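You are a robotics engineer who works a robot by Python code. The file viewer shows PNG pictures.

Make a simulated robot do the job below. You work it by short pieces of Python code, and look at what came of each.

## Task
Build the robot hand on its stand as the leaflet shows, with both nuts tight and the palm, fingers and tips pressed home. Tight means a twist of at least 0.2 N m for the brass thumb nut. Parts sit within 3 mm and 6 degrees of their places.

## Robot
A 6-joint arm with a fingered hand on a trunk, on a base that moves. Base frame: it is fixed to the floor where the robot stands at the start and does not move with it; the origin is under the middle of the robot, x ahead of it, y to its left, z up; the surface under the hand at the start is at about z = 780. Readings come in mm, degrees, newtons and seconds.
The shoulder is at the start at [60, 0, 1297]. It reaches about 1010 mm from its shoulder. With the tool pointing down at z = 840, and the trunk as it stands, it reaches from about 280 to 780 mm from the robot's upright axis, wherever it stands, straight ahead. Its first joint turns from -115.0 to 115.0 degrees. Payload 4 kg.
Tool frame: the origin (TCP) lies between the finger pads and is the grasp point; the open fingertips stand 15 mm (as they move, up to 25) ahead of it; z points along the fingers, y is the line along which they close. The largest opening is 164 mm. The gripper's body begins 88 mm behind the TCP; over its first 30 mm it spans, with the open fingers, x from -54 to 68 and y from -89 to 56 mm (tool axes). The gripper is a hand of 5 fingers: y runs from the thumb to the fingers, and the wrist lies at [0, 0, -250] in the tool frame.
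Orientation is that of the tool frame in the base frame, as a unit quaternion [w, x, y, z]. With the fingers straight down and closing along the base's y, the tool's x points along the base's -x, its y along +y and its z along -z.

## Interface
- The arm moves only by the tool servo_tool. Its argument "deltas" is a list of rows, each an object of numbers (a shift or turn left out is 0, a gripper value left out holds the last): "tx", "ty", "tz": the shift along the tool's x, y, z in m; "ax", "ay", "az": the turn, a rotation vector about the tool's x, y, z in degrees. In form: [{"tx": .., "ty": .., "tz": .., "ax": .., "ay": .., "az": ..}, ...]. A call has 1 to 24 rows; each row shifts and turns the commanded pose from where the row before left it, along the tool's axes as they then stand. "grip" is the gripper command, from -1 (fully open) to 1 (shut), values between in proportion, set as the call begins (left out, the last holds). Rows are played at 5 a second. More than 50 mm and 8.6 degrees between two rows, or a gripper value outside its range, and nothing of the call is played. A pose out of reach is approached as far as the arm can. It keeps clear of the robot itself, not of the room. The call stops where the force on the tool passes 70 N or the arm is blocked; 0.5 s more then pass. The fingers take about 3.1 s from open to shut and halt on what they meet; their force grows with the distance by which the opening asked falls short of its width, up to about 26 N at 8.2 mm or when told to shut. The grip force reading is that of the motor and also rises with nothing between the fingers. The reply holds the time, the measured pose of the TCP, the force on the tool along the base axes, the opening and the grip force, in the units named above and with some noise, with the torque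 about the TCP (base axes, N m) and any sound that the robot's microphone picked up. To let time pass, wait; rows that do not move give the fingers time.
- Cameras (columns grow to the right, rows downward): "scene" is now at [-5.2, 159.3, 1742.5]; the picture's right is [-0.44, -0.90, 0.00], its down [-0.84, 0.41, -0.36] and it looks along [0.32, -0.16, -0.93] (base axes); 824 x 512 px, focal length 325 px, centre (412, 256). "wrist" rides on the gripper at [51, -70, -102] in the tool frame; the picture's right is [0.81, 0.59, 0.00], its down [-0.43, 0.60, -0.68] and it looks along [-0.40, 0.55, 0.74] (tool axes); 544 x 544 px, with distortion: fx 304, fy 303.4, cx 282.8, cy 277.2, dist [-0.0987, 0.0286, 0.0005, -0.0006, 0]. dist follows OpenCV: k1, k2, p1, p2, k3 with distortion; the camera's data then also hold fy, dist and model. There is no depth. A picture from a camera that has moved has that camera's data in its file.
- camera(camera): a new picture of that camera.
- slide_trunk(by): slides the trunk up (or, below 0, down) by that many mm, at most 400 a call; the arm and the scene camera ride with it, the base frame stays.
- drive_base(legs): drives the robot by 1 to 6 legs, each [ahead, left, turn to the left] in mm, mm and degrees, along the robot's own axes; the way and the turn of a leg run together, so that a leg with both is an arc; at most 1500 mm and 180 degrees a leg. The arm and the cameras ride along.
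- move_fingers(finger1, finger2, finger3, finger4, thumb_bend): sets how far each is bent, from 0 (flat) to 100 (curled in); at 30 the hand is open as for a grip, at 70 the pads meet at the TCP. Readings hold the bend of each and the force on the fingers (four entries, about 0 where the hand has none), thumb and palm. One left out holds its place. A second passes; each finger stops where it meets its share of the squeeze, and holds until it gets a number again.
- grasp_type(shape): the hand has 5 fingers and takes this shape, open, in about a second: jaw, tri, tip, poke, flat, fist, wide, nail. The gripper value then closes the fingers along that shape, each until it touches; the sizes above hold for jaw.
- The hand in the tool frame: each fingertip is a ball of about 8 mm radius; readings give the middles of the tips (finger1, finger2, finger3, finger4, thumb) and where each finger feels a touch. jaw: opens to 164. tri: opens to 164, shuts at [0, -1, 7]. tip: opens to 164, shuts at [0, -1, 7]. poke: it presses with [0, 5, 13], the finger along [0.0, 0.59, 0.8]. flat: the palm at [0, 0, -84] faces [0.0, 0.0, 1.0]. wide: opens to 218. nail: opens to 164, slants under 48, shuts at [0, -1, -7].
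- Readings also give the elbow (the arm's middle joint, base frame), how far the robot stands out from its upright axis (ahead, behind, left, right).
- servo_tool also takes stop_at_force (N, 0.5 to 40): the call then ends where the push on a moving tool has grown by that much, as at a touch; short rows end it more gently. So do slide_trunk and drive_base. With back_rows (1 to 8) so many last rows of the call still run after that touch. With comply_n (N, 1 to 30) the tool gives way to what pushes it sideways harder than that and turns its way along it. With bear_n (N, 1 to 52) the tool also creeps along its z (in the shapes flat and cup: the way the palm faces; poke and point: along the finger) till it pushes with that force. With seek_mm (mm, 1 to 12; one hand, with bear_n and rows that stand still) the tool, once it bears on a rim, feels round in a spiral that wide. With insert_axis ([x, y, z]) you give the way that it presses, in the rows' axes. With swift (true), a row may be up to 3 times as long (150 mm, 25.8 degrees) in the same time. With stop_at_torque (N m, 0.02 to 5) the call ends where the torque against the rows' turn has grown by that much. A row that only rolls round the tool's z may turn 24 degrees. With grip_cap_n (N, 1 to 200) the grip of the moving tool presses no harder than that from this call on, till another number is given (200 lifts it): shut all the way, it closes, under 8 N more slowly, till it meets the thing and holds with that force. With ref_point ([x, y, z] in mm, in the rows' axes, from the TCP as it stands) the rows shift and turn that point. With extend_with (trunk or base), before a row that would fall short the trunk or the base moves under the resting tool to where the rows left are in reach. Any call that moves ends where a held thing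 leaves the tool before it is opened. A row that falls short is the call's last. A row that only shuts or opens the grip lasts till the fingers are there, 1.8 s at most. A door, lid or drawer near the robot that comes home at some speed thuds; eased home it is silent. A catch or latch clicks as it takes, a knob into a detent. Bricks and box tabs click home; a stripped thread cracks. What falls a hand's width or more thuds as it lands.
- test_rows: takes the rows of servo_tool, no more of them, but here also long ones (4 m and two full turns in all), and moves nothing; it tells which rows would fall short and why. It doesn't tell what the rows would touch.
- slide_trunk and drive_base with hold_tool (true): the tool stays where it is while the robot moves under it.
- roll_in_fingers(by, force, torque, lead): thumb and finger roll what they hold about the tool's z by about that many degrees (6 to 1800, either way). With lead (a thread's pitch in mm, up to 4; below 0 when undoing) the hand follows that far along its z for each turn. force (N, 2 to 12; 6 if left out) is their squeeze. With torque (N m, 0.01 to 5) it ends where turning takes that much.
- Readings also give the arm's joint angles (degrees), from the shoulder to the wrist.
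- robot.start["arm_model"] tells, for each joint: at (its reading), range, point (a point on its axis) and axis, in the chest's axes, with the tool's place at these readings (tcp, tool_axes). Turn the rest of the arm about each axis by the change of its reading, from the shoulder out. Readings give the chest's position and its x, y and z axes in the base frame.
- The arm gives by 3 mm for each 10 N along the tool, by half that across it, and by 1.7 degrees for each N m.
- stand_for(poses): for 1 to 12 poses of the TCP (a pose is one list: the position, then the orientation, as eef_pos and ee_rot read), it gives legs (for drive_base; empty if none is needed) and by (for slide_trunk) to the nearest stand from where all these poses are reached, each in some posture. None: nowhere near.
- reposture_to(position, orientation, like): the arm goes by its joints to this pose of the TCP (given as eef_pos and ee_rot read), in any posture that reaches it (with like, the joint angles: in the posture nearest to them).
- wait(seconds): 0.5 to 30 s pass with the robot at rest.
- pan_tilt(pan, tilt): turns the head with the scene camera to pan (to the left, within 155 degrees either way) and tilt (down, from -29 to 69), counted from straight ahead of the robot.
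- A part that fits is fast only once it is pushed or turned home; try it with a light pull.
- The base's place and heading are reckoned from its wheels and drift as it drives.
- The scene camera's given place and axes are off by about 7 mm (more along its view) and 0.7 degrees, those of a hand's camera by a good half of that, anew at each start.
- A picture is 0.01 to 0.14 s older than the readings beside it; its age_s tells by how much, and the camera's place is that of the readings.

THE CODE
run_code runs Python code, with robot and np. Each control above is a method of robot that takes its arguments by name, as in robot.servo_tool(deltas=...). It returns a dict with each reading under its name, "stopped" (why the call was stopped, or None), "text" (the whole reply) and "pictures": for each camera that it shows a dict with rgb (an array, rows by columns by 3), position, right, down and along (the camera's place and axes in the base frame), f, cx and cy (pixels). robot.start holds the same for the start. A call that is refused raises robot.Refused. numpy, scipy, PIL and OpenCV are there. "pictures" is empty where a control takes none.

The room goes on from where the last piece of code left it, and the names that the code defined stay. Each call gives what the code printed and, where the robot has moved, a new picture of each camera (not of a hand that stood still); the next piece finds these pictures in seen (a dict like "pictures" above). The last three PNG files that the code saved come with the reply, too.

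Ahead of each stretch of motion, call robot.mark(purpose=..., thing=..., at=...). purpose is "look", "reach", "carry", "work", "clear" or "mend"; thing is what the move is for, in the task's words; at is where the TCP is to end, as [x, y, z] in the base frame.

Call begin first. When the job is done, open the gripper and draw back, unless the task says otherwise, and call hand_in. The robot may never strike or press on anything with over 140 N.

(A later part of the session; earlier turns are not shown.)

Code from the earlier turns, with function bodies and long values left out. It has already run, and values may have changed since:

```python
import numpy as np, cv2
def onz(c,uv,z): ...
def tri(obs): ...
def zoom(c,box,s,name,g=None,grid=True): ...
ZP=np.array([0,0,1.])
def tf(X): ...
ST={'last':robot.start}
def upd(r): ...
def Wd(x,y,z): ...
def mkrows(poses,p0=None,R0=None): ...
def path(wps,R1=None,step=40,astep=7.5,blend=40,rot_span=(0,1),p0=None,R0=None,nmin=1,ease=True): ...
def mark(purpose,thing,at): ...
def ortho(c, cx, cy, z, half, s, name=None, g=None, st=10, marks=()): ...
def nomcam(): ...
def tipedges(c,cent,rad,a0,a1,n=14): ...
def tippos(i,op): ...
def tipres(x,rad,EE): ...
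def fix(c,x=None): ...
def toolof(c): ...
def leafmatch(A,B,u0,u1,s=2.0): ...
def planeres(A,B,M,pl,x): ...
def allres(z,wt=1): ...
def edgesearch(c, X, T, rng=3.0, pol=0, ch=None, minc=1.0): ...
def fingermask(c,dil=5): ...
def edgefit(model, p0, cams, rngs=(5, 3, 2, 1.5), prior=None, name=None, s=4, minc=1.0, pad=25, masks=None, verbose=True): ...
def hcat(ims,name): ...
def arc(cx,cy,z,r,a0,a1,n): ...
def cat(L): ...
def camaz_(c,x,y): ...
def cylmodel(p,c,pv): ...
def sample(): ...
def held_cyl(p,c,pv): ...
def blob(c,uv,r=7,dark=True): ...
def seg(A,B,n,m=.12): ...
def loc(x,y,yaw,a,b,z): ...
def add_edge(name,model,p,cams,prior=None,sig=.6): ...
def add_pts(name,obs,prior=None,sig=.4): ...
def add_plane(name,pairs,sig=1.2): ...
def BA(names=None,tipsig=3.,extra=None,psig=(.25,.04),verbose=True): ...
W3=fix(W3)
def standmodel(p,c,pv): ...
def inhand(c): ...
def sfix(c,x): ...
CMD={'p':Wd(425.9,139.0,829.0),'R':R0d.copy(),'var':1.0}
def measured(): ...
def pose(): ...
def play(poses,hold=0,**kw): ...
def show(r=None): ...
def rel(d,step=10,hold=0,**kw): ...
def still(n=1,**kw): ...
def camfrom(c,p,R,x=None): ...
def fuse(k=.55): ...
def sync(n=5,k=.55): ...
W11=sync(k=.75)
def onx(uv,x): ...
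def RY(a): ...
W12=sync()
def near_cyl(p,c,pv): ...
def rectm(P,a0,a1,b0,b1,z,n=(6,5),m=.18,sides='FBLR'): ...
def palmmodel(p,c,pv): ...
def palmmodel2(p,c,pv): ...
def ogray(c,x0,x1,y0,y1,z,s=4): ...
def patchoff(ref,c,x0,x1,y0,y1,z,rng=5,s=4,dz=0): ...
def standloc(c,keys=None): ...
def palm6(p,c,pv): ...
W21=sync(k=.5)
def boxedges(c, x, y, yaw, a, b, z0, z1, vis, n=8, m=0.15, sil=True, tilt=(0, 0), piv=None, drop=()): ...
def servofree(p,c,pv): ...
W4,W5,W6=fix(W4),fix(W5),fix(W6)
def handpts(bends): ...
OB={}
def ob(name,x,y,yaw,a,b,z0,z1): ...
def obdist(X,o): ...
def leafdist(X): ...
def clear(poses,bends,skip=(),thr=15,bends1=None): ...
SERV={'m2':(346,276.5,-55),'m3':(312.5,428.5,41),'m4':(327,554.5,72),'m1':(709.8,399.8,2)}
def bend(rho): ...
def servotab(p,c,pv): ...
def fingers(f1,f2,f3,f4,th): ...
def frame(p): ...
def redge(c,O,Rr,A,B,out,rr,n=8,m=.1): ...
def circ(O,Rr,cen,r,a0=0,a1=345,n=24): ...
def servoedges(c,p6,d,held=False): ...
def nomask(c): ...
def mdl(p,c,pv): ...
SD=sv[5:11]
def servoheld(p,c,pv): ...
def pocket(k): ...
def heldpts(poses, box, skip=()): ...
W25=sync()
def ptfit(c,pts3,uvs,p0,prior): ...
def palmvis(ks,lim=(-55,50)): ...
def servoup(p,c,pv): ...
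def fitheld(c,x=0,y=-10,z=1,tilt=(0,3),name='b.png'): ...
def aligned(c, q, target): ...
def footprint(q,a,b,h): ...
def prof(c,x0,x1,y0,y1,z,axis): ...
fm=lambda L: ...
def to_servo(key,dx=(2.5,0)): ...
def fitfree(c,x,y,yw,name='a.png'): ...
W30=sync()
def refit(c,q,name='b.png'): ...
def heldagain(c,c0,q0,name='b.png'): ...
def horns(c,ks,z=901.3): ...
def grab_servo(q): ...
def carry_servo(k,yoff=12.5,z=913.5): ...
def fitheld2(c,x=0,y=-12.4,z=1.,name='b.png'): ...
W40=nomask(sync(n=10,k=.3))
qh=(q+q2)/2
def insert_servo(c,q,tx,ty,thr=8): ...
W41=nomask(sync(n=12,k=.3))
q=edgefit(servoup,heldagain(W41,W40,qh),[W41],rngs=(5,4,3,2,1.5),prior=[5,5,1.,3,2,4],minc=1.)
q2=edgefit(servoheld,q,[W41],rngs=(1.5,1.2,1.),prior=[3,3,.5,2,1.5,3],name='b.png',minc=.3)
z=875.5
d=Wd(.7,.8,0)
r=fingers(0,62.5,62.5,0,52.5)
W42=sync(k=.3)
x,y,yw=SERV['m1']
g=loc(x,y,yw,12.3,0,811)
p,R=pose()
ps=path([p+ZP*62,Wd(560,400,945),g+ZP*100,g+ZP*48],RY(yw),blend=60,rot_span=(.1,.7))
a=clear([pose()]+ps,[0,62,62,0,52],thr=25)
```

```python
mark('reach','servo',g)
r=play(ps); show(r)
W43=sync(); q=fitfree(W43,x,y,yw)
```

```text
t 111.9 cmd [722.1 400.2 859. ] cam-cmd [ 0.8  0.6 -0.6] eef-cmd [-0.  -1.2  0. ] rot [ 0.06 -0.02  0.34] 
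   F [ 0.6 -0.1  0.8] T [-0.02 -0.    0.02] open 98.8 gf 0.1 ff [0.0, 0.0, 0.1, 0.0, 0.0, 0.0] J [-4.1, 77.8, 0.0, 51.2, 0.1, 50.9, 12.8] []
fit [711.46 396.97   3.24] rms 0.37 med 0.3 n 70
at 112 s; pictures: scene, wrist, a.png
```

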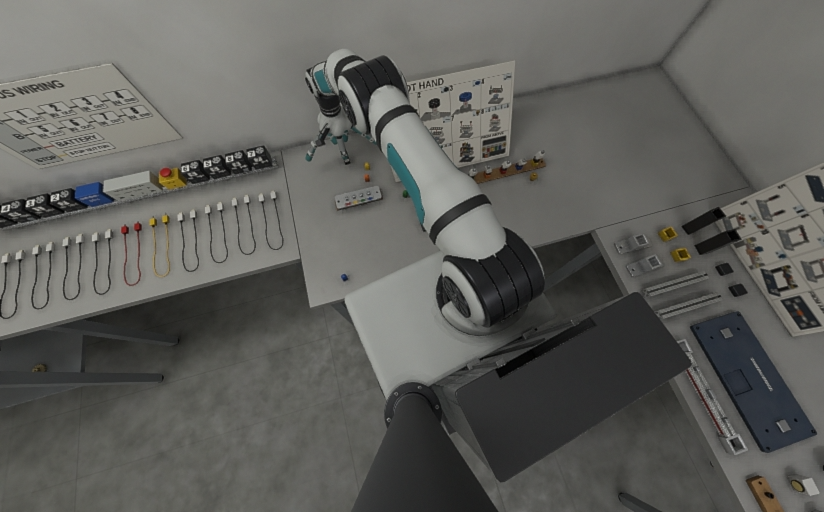

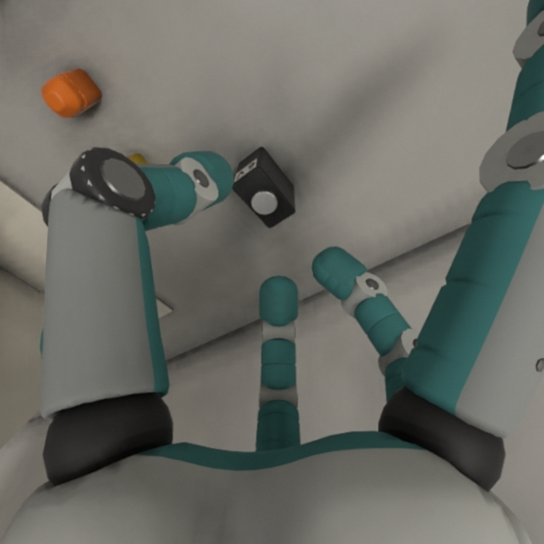

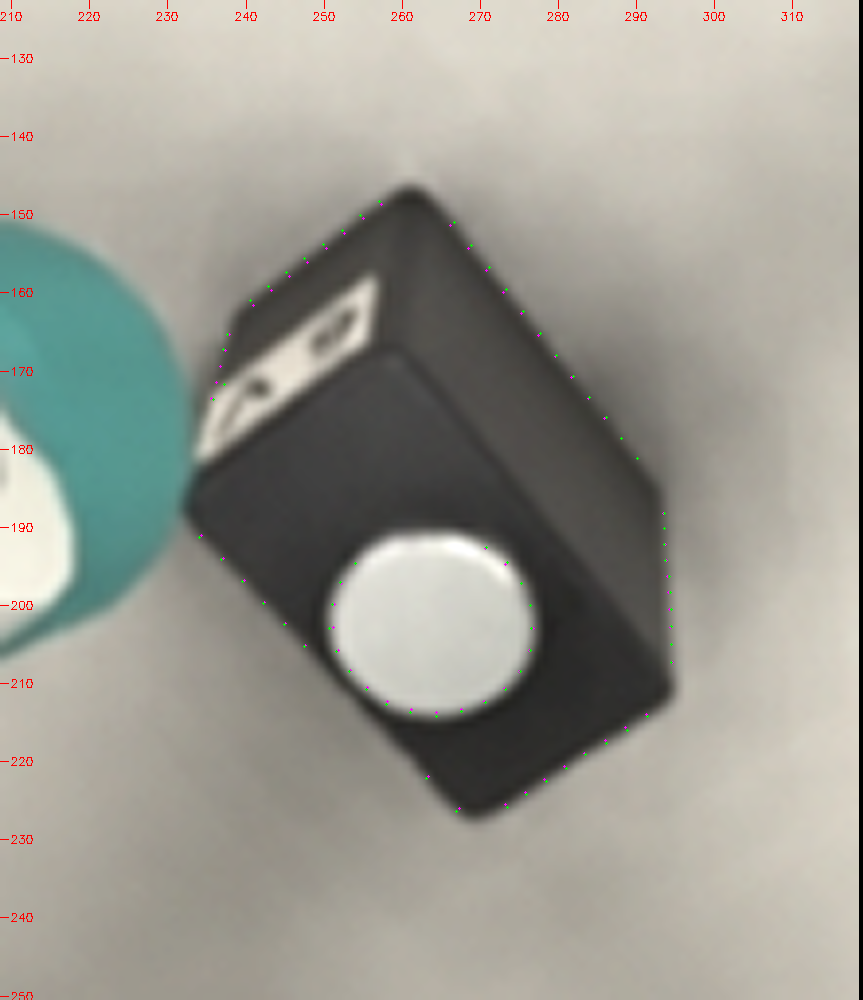

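```python
W44,qh=grab_servo(q)
OB.pop('m1')
hv=Wd(pocket(3)[0]+12.6,pocket(3)[1],911.5); p,R=pose()
ps=path([p+ZP*100,Wd(560,400,965),hv+ZP*57,hv],RY(0),blend=55,rot_span=(.15,.8),step=38)
a=clear([pose()]+ps,[0,67,67,0,58],thr=24); b=heldpts([pose()]+ps,((0,-12.5,16),(10,17,17))); print(a,b)
```

```text
t 112.9 cmd [723.6 397.7 811.3] cam-cmd [ 2.1  0.2 -1.3] eef-cmd [ 1.6 -1.  -1.3] rot [ 0.1  -0.06  0.18] 
   F [ 0.3 -0.2 -0.9] T [-0.    0.02 -0.01] open 98.8 gf 0.1 ff [0.0, 0.0, 0.1, 0.0, 0.0, 0.0] J [-3.9, 85.5, 0.0, 43.4, 0.0, 51.1, 11.4] []
t 114.3 cmd [723.6 397.7 811.3] cam-cmd [ 0.2  0.8 -1.1] eef-cmd [ 1.  -1.8 -1.5] rot [ 0.08 -0.07  0.19] 
   F [-0.4  0.7  1.3] T [-0.02 -0.03  0.  ] open 98.4 gf 10.5 ff [0.1, 6.4, 4.5, 0.0, 9.9, 0.1] J [-3.8, 85.3, 0.0, 43.8, 0.0, 50.9, 11.3] ['mean force: [0.08, 0.09, 0.86]']
    [0.0, 67.0, 67.0, 0.0, 58.0] [[111.2, -35.9, -10.8], [7.5, 11.0, 8.7], [-7.0, 11.3, 8.5], [-112.3, -35.8, -10.8], [0.2, -33.7, 7.2]] [None, [5.9, 5.4, 9.8], [-7.1, 6.4, 7.6], None, [0.0, -29.0, 7.1]]
fit [ 7.1151e+02  3.9688e+02  8.1178e+02  2.7000e+00 -1.7000e-01  0.0000e+00] rms 0.16 med 0.11 n 56
fit [7.1138e+02 3.9700e+02 8.1201e+02 2.4400e+00 4.0000e-02 2.6000e-01] rms 0.13 med 0.1 n 61
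  top in tool [  0.23 -12.52  -1.23] yaw -0.73 bottom [711.23 397.02 779.27]
{'leaflet': (22.4, 'f4.2', [722.0, 397.0, 863.0]), 'postL': (15.3, 'f2.2', [438.0, 178.0, 912.0]), 'postR': (9.7, 'f4.2', [438.0, 178.0, 912.0]), 's2': (2.5, 'f3.2', [438.0, 178.0, 912.0]), 'palm': (19.8, 'f2.2', [438.0, 178.0, 912.0]), 'tblock': (21.9, 'f5.2', [438.0, 178.0, 912.0]), 's1': (23.2, 'f3.2', [438.0, 178.0, 912.0])} {'postL': (6.2, [444.0, 189.0, 957.0]), 's2': (4.7, [438.0, 178.0, 916.0]), 'palm': (2.5, [438.0, 178.0, 912.0]), 'tblock': (8.8, [438.0, 178.0, 912.0])}
at 114 s; pictures: scene, wrist, b.png
```

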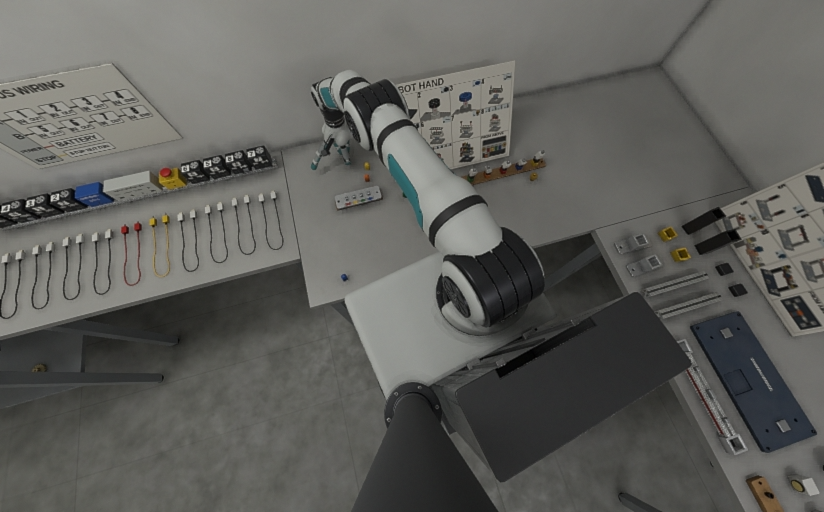

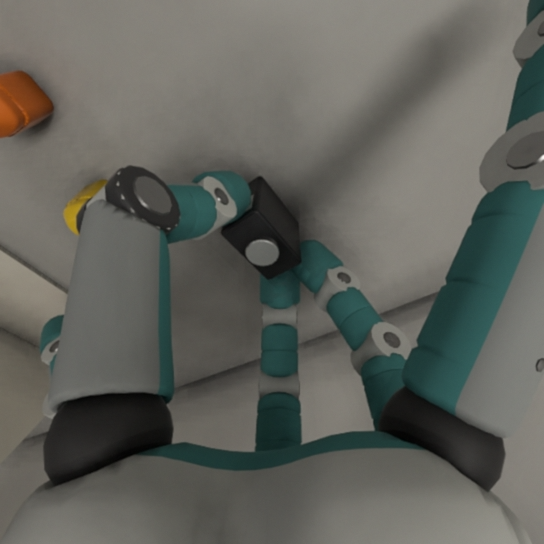

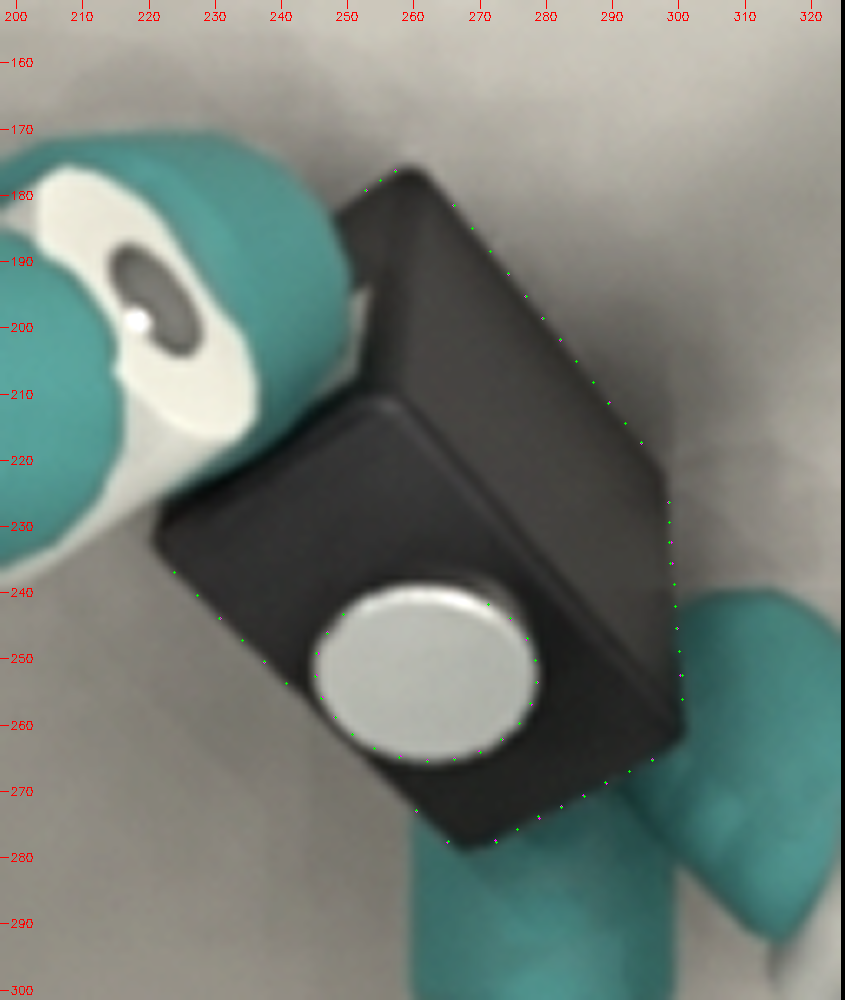

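```python
qpick=qh.copy(); hv[2]=912.5
ps=path([p+ZP*100,Wd(560,400,975),hv+ZP*66,hv],RY(0.7),blend=50,rot_span=(.15,.8),step=38)
print(clear([pose()]+ps,[0,67,67,0,58]),heldpts([pose()]+ps,((0,-12.5,16),(10,17,17))))
mark('carry','servo',hv-ZP*15)
r=play(ps); show(r); print(r['bend'],r['fingertips'])
W45=nomask(sync(n=12))
q0=heldagain(W45,W44,qpick); print(q0.round(2),footprint(q0,*SD[:3]).round(1))
q=edgefit(servoup,q0,[W45],rngs=(3,2,1.5),prior=[5,5,.2,3,1,3],minc=1.,name='b.png'); print(footprint(q,*SD[:3]).round(1))
z=875.5; print(fm(prof(W45,415,435,180,195,z,0))); print(standloc(W45)); horns(W45,[1,2])
ortho(W45,426,185,875.5,(28,36),14,'a.png',st=5,g=2.0,marks=[footprint(q,*SD[:3])]);
```

```text
{'s2': (3.1, 'f3.2', [438.0, 178.0, 912.0]), 'postR': (8.9, 'f4.2', [438.0, 178.0, 912.0])} {'postL': (11.6, [442.0, 186.0, 962.0]), 's2': (4.4, [438.0, 178.0, 912.0]), 'palm': (3.5, [438.0, 178.0, 912.0]), 'tblock': (9.2, [438.0, 178.0, 912.0])}
t 118.1 cmd [437.6 177.5 912.5] cam-cmd [ 1.2 -0.6 -1.4] eef-cmd [-0.7 -0.3 -1. ] rot [-0.14  0.16  0.04] 
   F [-0.3 -1.2 -0.8] T [ 0.03 -0.01 -0.04] open 98.6 gf 9.8 ff [0.0, 5.9, 4.6, 0.0, 9.6, 0.0] J [17.7, 39.3, 0.0, 126.8, 0.7, 13.7, -8.6] []
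[0.0, 67.0, 66.0, 0.0, 57.0] [[111.2, -35.9, -10.8], [6.3, 13.4, 8.0], [-9.5, 12.5, 6.7], [-112.3, -35.8, -10.8], [0.5, -33.4, 6.2]]
[ 4.2521e+02  1.7735e+02  9.1306e+02 -5.0000e-02  1.6000e-01  1.5000e-01] [[441.6 187.  880.3]
 [441.6 167.8 880.3]
 [408.7 167.9 880.3]
 [408.7 187.1 880.4]]
fit [ 4.2819e+02  1.7564e+02  9.1309e+02 -7.3000e-01 -1.2900e+00  1.2600e+00] rms 0.34 med 0.19 n 53
[[444.  184.3 879.8]
 [443.8 165.1 880.2]
 [410.9 165.5 880.9]
 [411.2 184.7 880.5]]
[(188.25, 14.0)]
{'FL': array([-0.27, -1.01,  0.89]), 'FR': array([-5.  ,  5.  ,  0.24]), 'BL': array([-5.  , -1.45,  0.28]), 'HAND': array([-5.  , -5.  ,  0.36]), 'TAND': array([ 0.1 , -0.96,  0.96]), 'cornerFL': array([0.52, 0.35, 0.91])}
horn 1 [424.  129.4 902.8] xy at z [424.8 128.1 901.3]
horn 2 [425.2 152.8 901.7] xy at z [425.4 152.5 901.3]
at 118 s; pictures: scene, wrist, b.png, a.png
```

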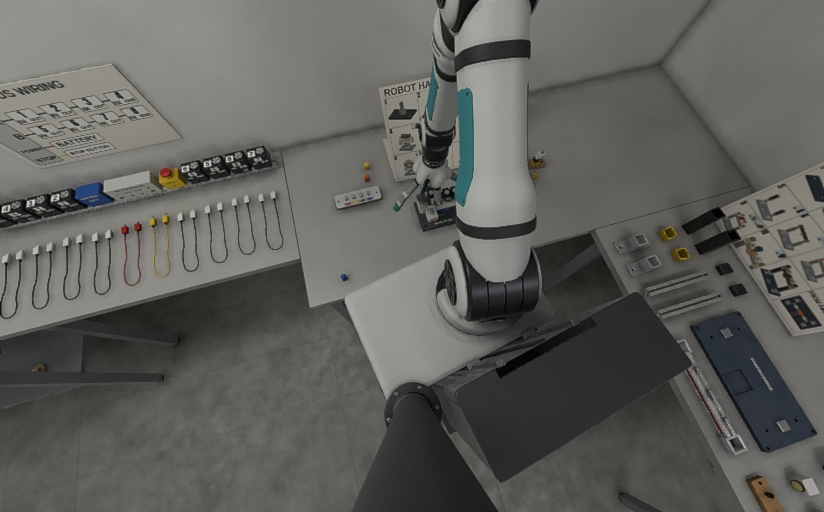

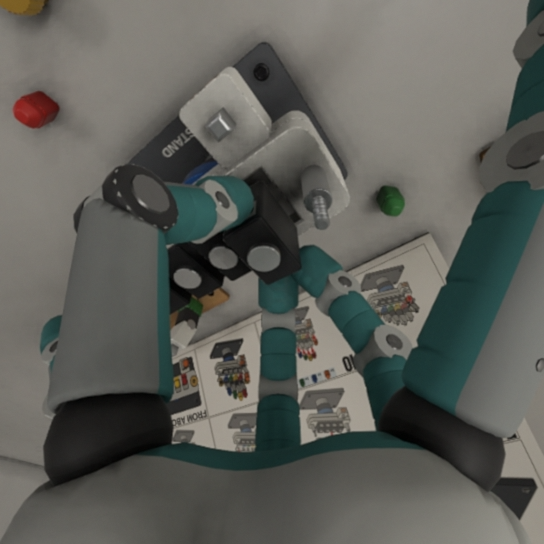

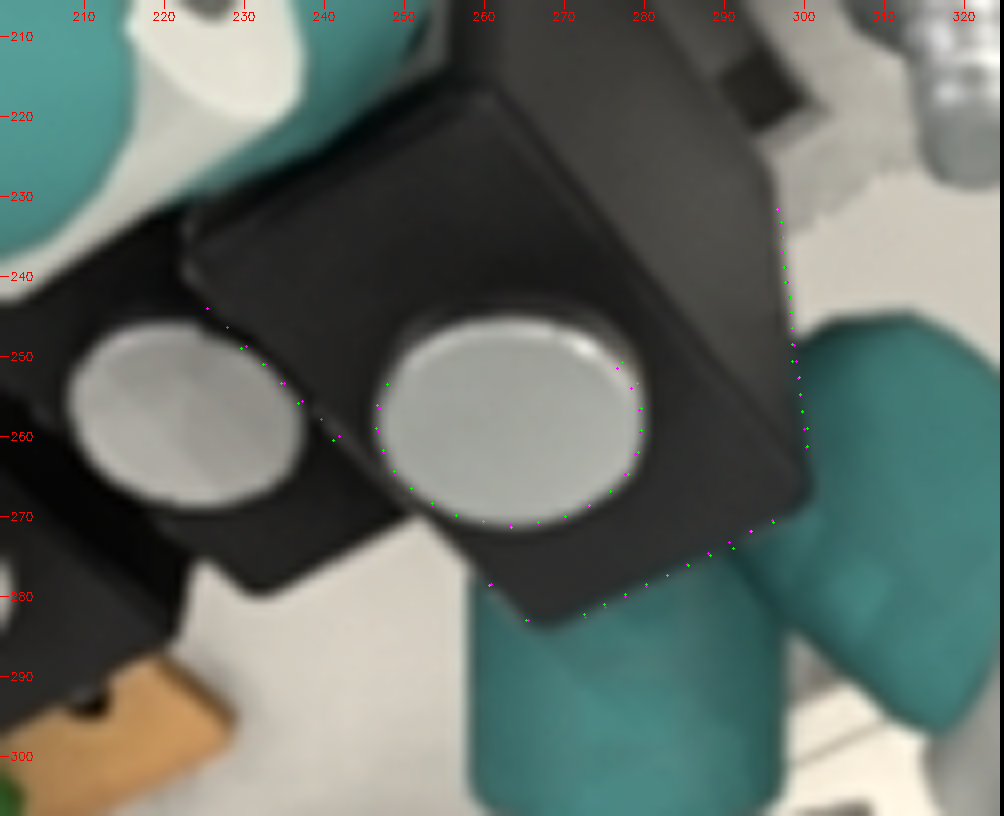

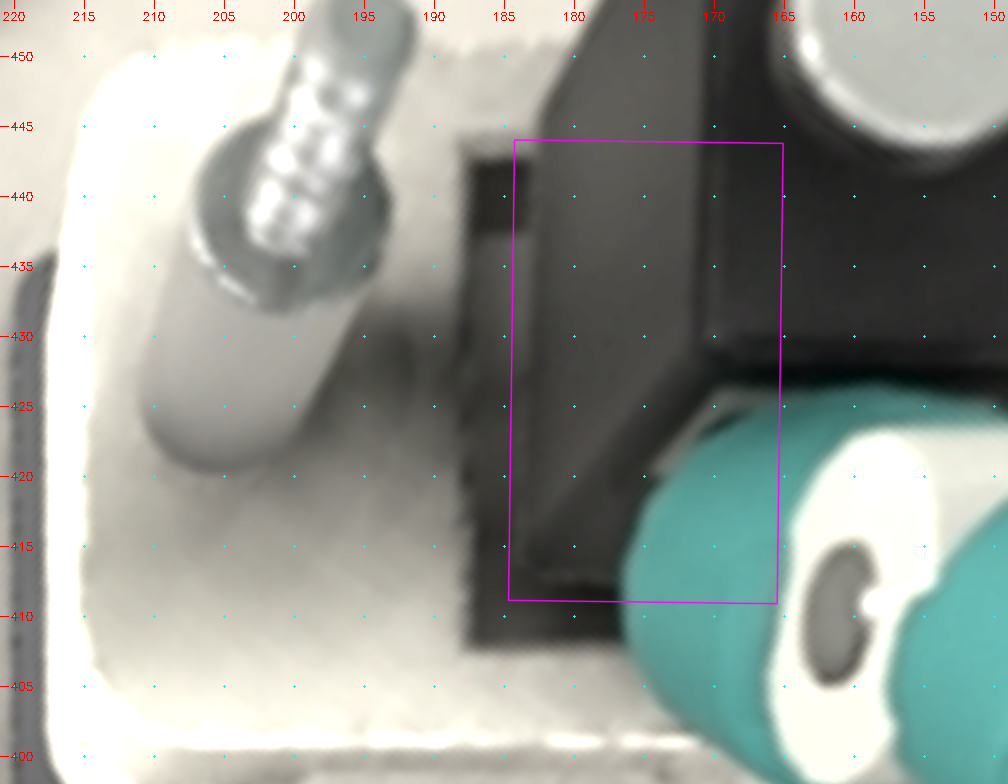

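```python
r=still(3); print(r['bend'],r['fingertips'])
W46=nomask(sync(n=12,k=.2))
q=edgefit(servoup,q,[W46],rngs=(6,4,3,2,1.5),prior=[5,5,.2,3,1,3],minc=1.); print(footprint(q,*SD[:3]).round(1))
q2=edgefit(servoheld,q,[W46],rngs=(1.5,1.2,1.),prior=[3,3,.2,2,1.5,3],name='b.png',minc=.3); print(footprint(q2,*SD[:3]).round(1))
z=875.5; fm2=lambda L:[(float(a),float(round(b))) for a,b in L if abs(b)>5]
print(fm2(prof(W46,412,420,180,195,z,0)),fm2(prof(W46,438,442,180,195,z,0)),fm2(prof(W46,398,455,184.8,186.5,z,1))); horns(W46,[1,2])
ortho(W46,426,185,875.5,(28,36),14,'a.png',st=5,g=2.0,marks=[footprint(q,*SD[:3])]);
```

```text
t 119.4 cmd [437.7 177.3 911.8] cam-cmd [ 0.7 -0.5 -0.9] eef-cmd [-1.2 -0.3 -0.4] rot [-0.09  0.06  0.02] 
   F [ 0.2  0.1 -0.8] T [-0.03  0.03 -0.02] open 98.6 gf 10.0 ff [0.0, 6.0, 4.7, 0.1, 9.6, 0.1] J [17.7, 39.4, 0.0, 126.9, 0.6, 13.6, -8.5] ['mean force: [0.21, 0.11, -0.23]']
[0.0, 67.0, 66.0, 0.0, 57.0] [[111.2, -35.9, -10.8], [6.3, 13.4, 8.0], [-9.5, 12.5, 6.7], [-112.3, -35.8, -10.8], [0.5, -33.4, 6.2]]
fit [ 4.2803e+02  1.7570e+02  9.1311e+02 -7.9000e-01 -1.4500e+00  1.2500e+00] rms 0.31 med 0.19 n 53
[[443.9 184.2 879.8]
 [443.6 165.  880.3]
 [410.7 165.5 881. ]
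 [411.  184.7 880.5]]
fit [427.94 175.8  913.15  -1.36  -1.01   1.26] rms 0.38 med 0.21 n 49
[[443.9 184.4 879.9]
 [443.4 165.2 880.2]
 [410.6 166.  881. ]
 [411.  185.2 880.6]]
[(187.75, 25.0)] [(183.25, -12.0), (188.0, 42.0), (193.5, -42.0)] [(399.0, -15.0), (400.75, 52.0), (401.75, -23.0), (404.0, -6.0), (407.5, -46.0), (437.5, -14.0), (442.75, 41.0), (444.75, 19.0), (450.75, 13.0)]
horn 1 [424.2 129.3 902.6] xy at z [424.8 128.2 901.3]
horn 2 [425.5 152.7 901.2] xy at z [425.5 152.7 901.3]
at 119 s; pictures: scene, wrist, b.png, a.png
```

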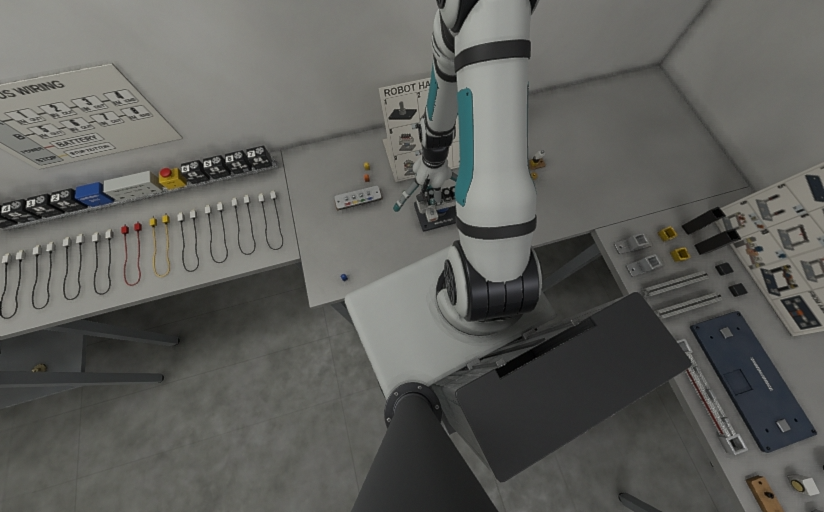

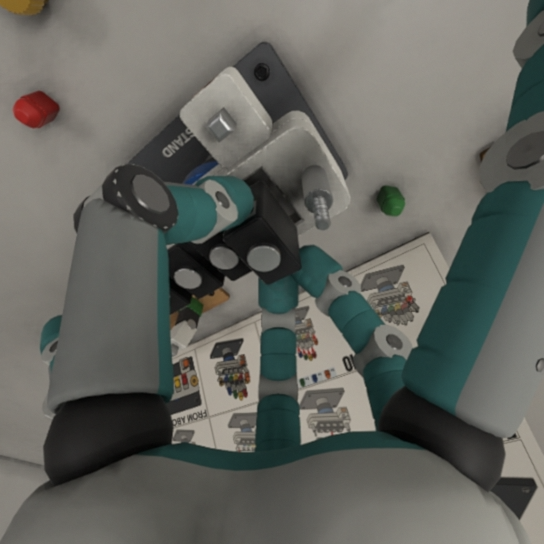

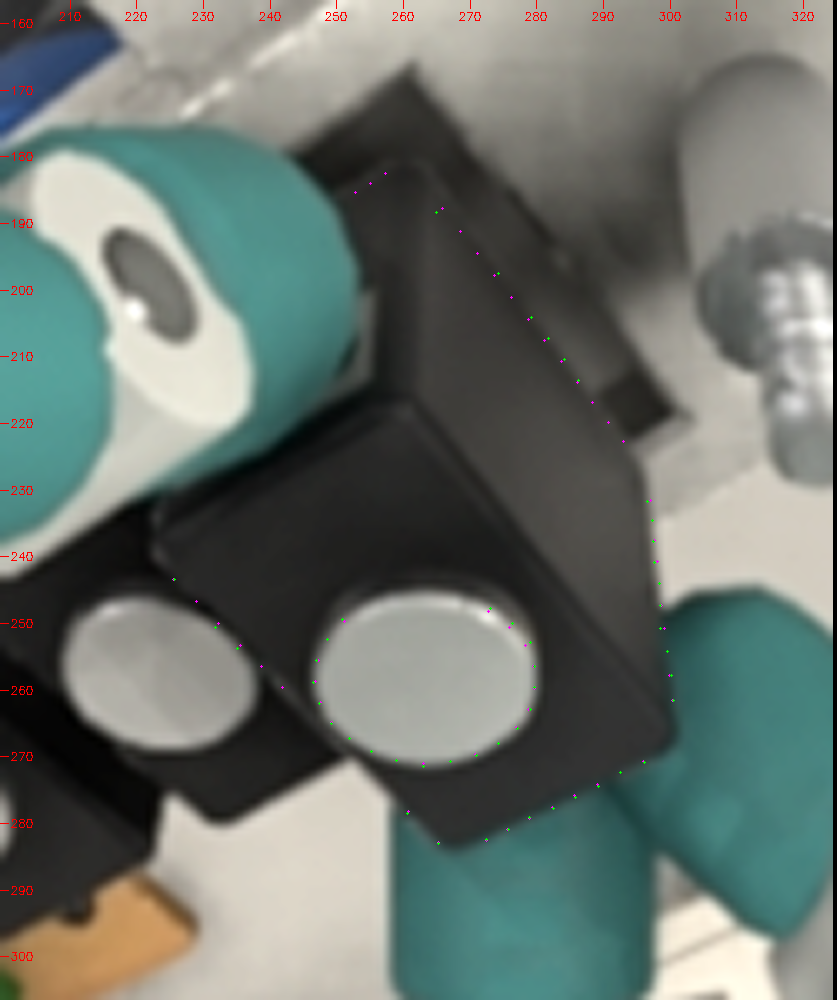

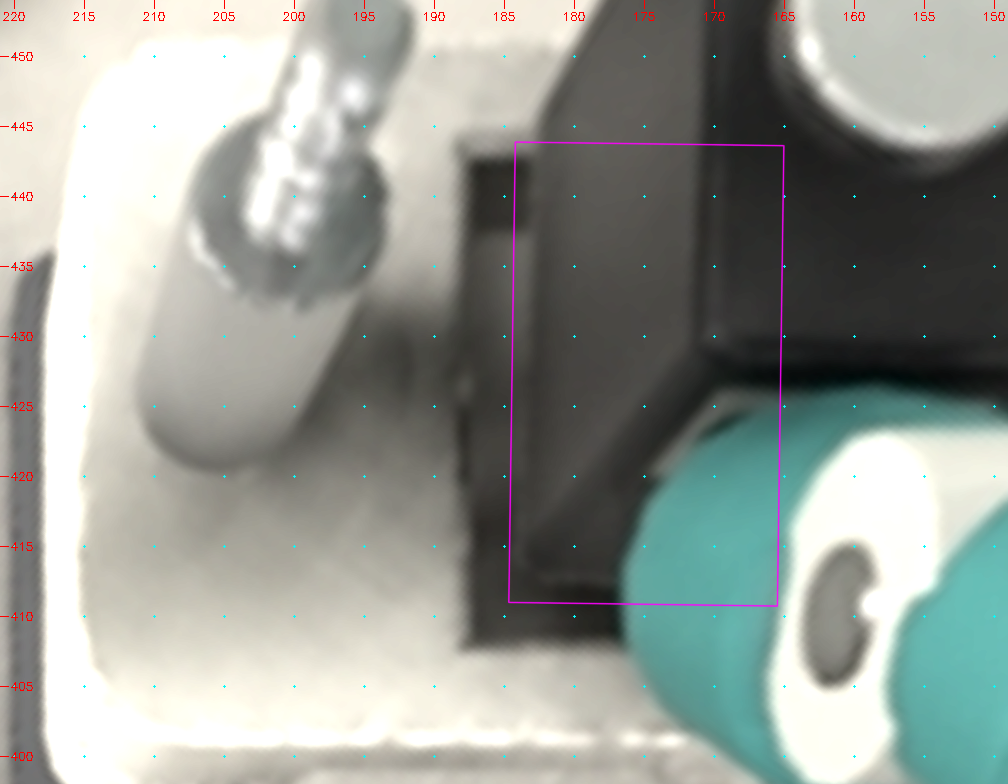

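```python
qh=(q+q2)/2; qh[4]=-.7
r=insert_servo(W46,qh,425.2,177.3,thr=7)
```

```text
t 121.8 cmd [434.9 178.9 898.7] cam-cmd [ 0.8  0.9 -0.4] eef-cmd [-0.4 -0.2  0.4] rot [-0.02 -0.08  0.02] 
   F [ 0.2  0.5 -0.1] T [-0.   -0.05  0.06] open 98.6 gf 4.2 ff [0.0, 3.0, 1.1, 0.0, 3.9, 0.0] J [17.9, 41.1, 0.0, 127.3, 5.1, 10.4, -14.1] ["stopped in row 9: the force on the tool changed by as much as was asked; the commanded pose now lies on the row's line, as far along as the tool got"]
foot at 867.1527048814938
at 122 s; pictures: scene, wrist
```

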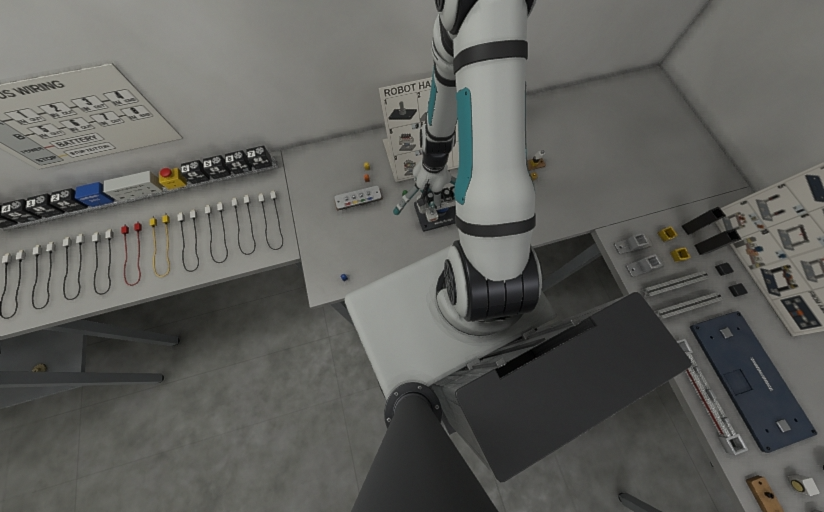

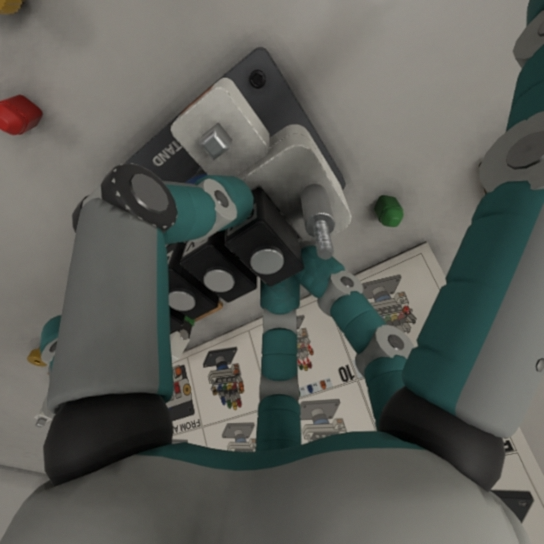

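```python
mark('clear','servo',CMD['p']+ZP*60)
r=upd(robot.grasp_type(shape='tri')); show(r)
W47=sync(k=.3); horns(W47,[1,2,3]); ob('s3',*pocket(3),0,33,20,876,899)
hcat([zoom(W11,(270,240,430,400),4,None),zoom(W12,(205,340,395,450),4,None)],'a.png')
hcat([zoom(W30,(160,340,275,450),5,None),zoom(fix(W6),(0,200,90,360),4,None),zoom(fix(W3),(385,0,544,170),3.5,None)],'b.png')
```

```text
t 122.7 cmd [434.9 178.9 898.7] cam-cmd [13.6  0.6  3. ] eef-cmd [13.  -0.4  4.7] rot [-0.97 -0.12  0.45] 
   F [18.2  3.1  5.3] T [ 0.11 -0.17 -0.31] open 150.9 gf 0.1 ff [0.1, 0.0, 0.0, 0.6, 20.1, 0.1] J [17.9, 40.6, 0.0, 126.6, 5.5, 10.6, -14.2] []
horn 1 [425.8 130.4 901.4] xy at z [425.8 130.4 901.3]
horn 2 [426.4 153.6 901.3] xy at z [426.4 153.6 901.3]
horn 3 [425.9 177.3 901.4] xy at z [426.  177.3 901.3]
at 123 s; pictures: scene, wrist, a.png, b.png
```

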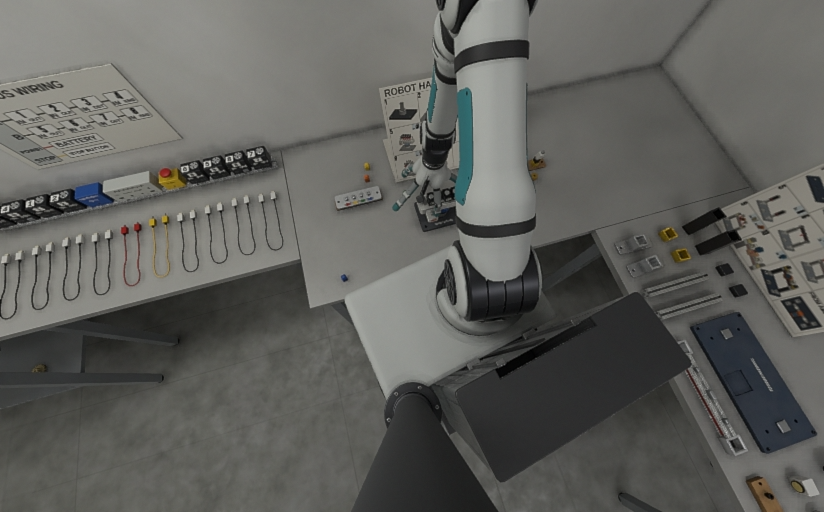

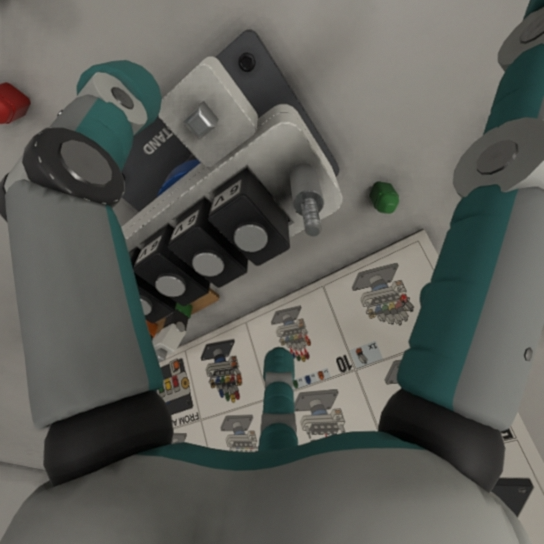

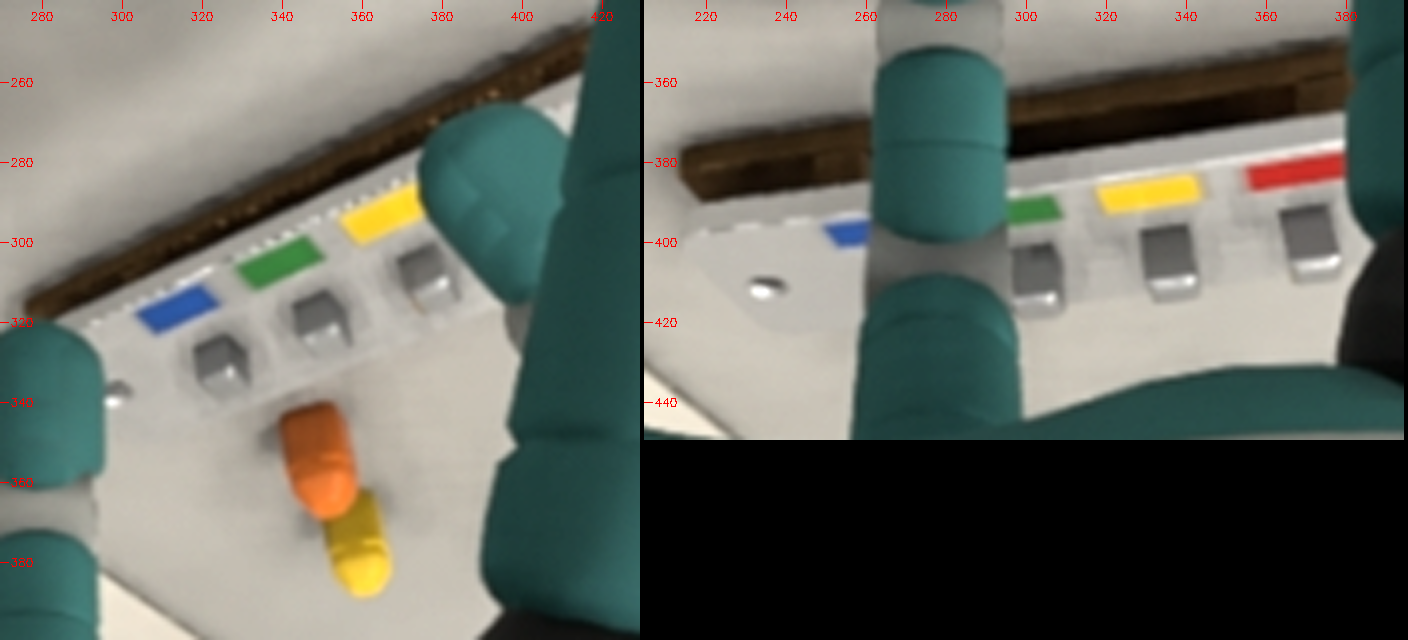

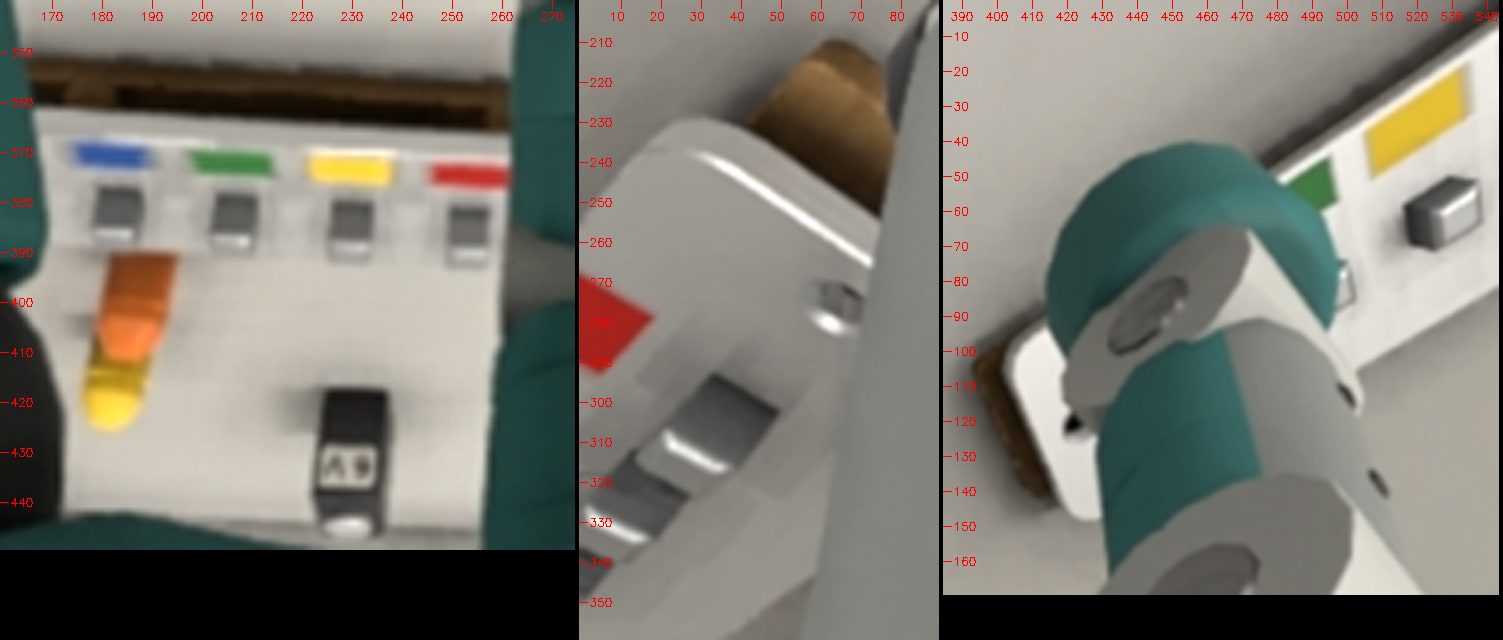

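```python
print(ST['last']['text']); pm,Rm,pc,pe=measured()
print([tf(pm+Rm@np.array(t)).round(1) for t in ST['last']['fingertips']])
W47=camfrom(W47,pm,Rm)
zoom(W47,(60,40,280,220),5,'a.png');
print(tf(onz(W47,(203,120),885)),tf(onz(W46,(221,126),885)),tri([(W46,(221,126.5)),(W21,(308,111)),(W25,(377,16))]))
```

```text
time: 122.7
eef_pos: [472.9, 93.9, 903.4]
ee_rot: [0.01, 0.761, 0.648, 0.017]
ft_force: [18.5, -0.3, 5.3]
torque: [0.08, -0.19, -0.31]
opening: 150.9
gripper_force: 0.1
shape: tri
bend: [0.0, 31.0, 31.0, 0.0, 36.0]
finger forces: [0.1, 0.0, 0.0, 0.6, 20.1, 0.1]
fingertips: [[113.8, -37.8, -10.9], [51.0, 70.4, 8.0], [-50.6, 70.0, 8.4], [-112.3, -35.8, -10.8], [-0.4, -57.9, 12.7]]
touch: [-, -, -, [-104.2, -26.6, -20.2], [5.7, -62.4, 20.7]]
joint angles: [17.9, 40.6, 0.0, 126.6, 5.5, 10.6, -14.2]
elbow: [339.3, 129.6, 1543.0]
trunk travel left (down, up): [-826.0, 164.0]
robot x, y, heading: [28.0, 209.7, 0.1]
stands out: [531.0, 321.0, 308.0, 308.0]
chest position: [35.5, 211.8, 1297.1]
chest axes: [[1.0, 0.0011, -0.0034], [-0.0011, 1.0, -0.0002], [0.0034, 0.0002, 1.0]]
head pan, tilt: [-26.0, 68.8]
[array([402.7, 292.1, 913.2]), array([512.8, 231.8, 897. ]), array([514.5, 130.2, 895.3]), array([409.4,  66.1, 910.2]), array([385.8, 177.8, 887.5])]
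[380.81425906 189.31966092 885.        ] [381.79630728 187.87968858 885.        ] (array([410.68497174, 111.49856243, 875.29200151]), [array([0.2, 0.9]), array([-0.4, -1.5]), array([0.2, 0.2])])
at 123 s; pictures: a.png
```

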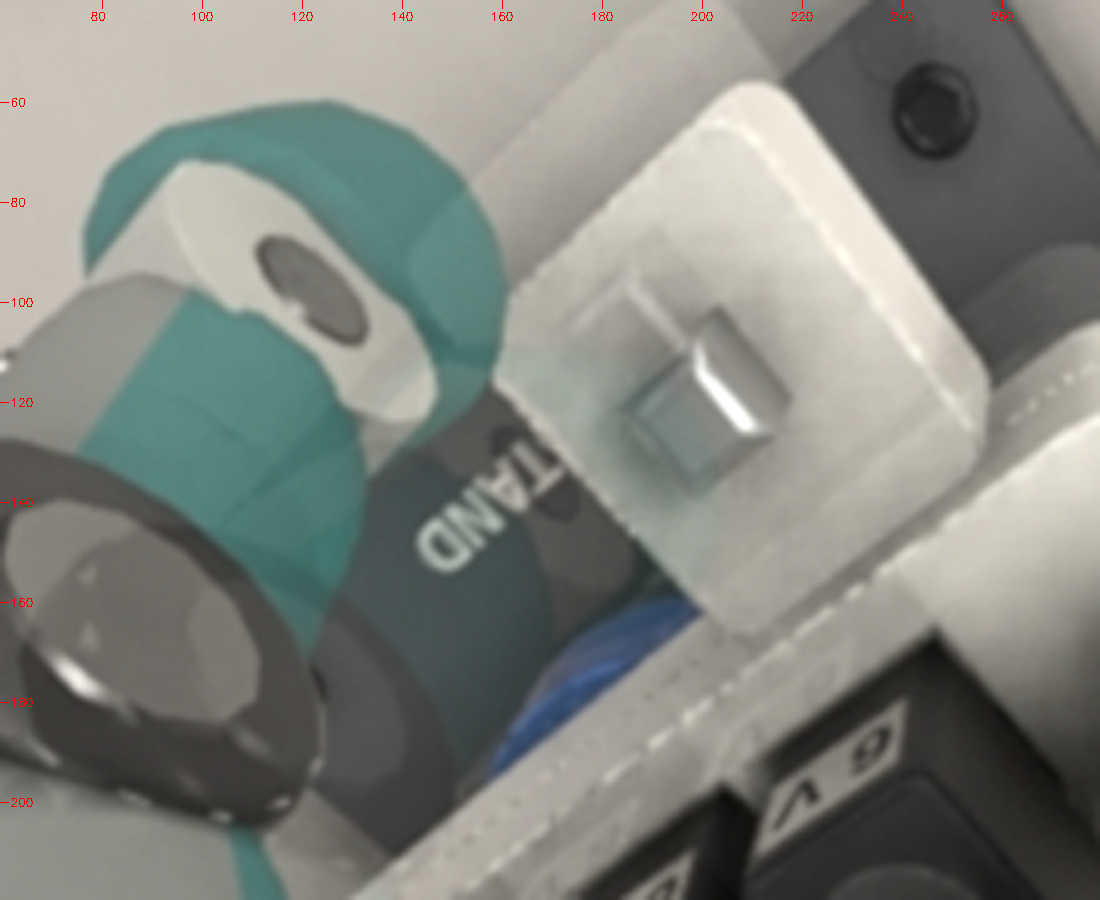

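```python
r=upd(robot.wait(seconds=0.5)); CMD['p']=Wd(434.9,178.9,898.7); show(r); print(r['fingertips'],r.get('touch'))
W47=sync(k=.4); horns(W47,[1,2,3]); print(standloc(W47))
print(patchoff(W46,W47,373,398,170,195,872),patchoff(W46,W47,398,432,196,216,876))
zoom(W47,(120,30,380,330),3.5,'a.png');
```

```text
t 123.8 cmd [434.9 178.9 898.7] cam-cmd [ 0.4 -0.4 -1. ] eef-cmd [ 0.8 -0.4 -0.8] rot [ 0.38 -0.04 -0.12] 
   F [-0.7  0.2  0.3] T [0.   0.   0.01] open 164.0 gf 0.0 ff [0.0, 0.1, 0.0, 0.0, 0.1, 0.1] J [18.0, 41.2, 0.0, 127.3, 5.2, 10.3, -14.2] ['mean force: [-0.01, -0.21, -0.33]']
[[113.8, -37.8, -10.9], [52.8, 73.5, 6.9], [-52.6, 72.0, 7.4], [-113.1, -37.2, -10.7], [0.5, -91.6, 5.9]] None
horn 1 [424.1 129.3 902.5] xy at z [425.  128.  901.3]
horn 2 [424.6 153.7 902.7] xy at z [425.6 152.6 901.3]
horn 3 [424.6 177.8 902.5] xy at z [425.4 177.1 901.3]
{'FL': array([ 0.54, -1.21,  0.92]), 'FR': array([-3.67, -4.78,  0.36]), 'BL': array([ 1.28, -5.  ,  0.27]), 'HAND': array([ 0.09, -5.  ,  0.39]), 'TAND': array([ 0.88, -0.99,  0.97]), 'cornerFL': array([1.08, 0.2 , 0.91])}
[ 0.49 -0.38  0.88] [ 0.25 -0.8   0.95]
at 124 s; pictures: scene, wrist, a.png
```

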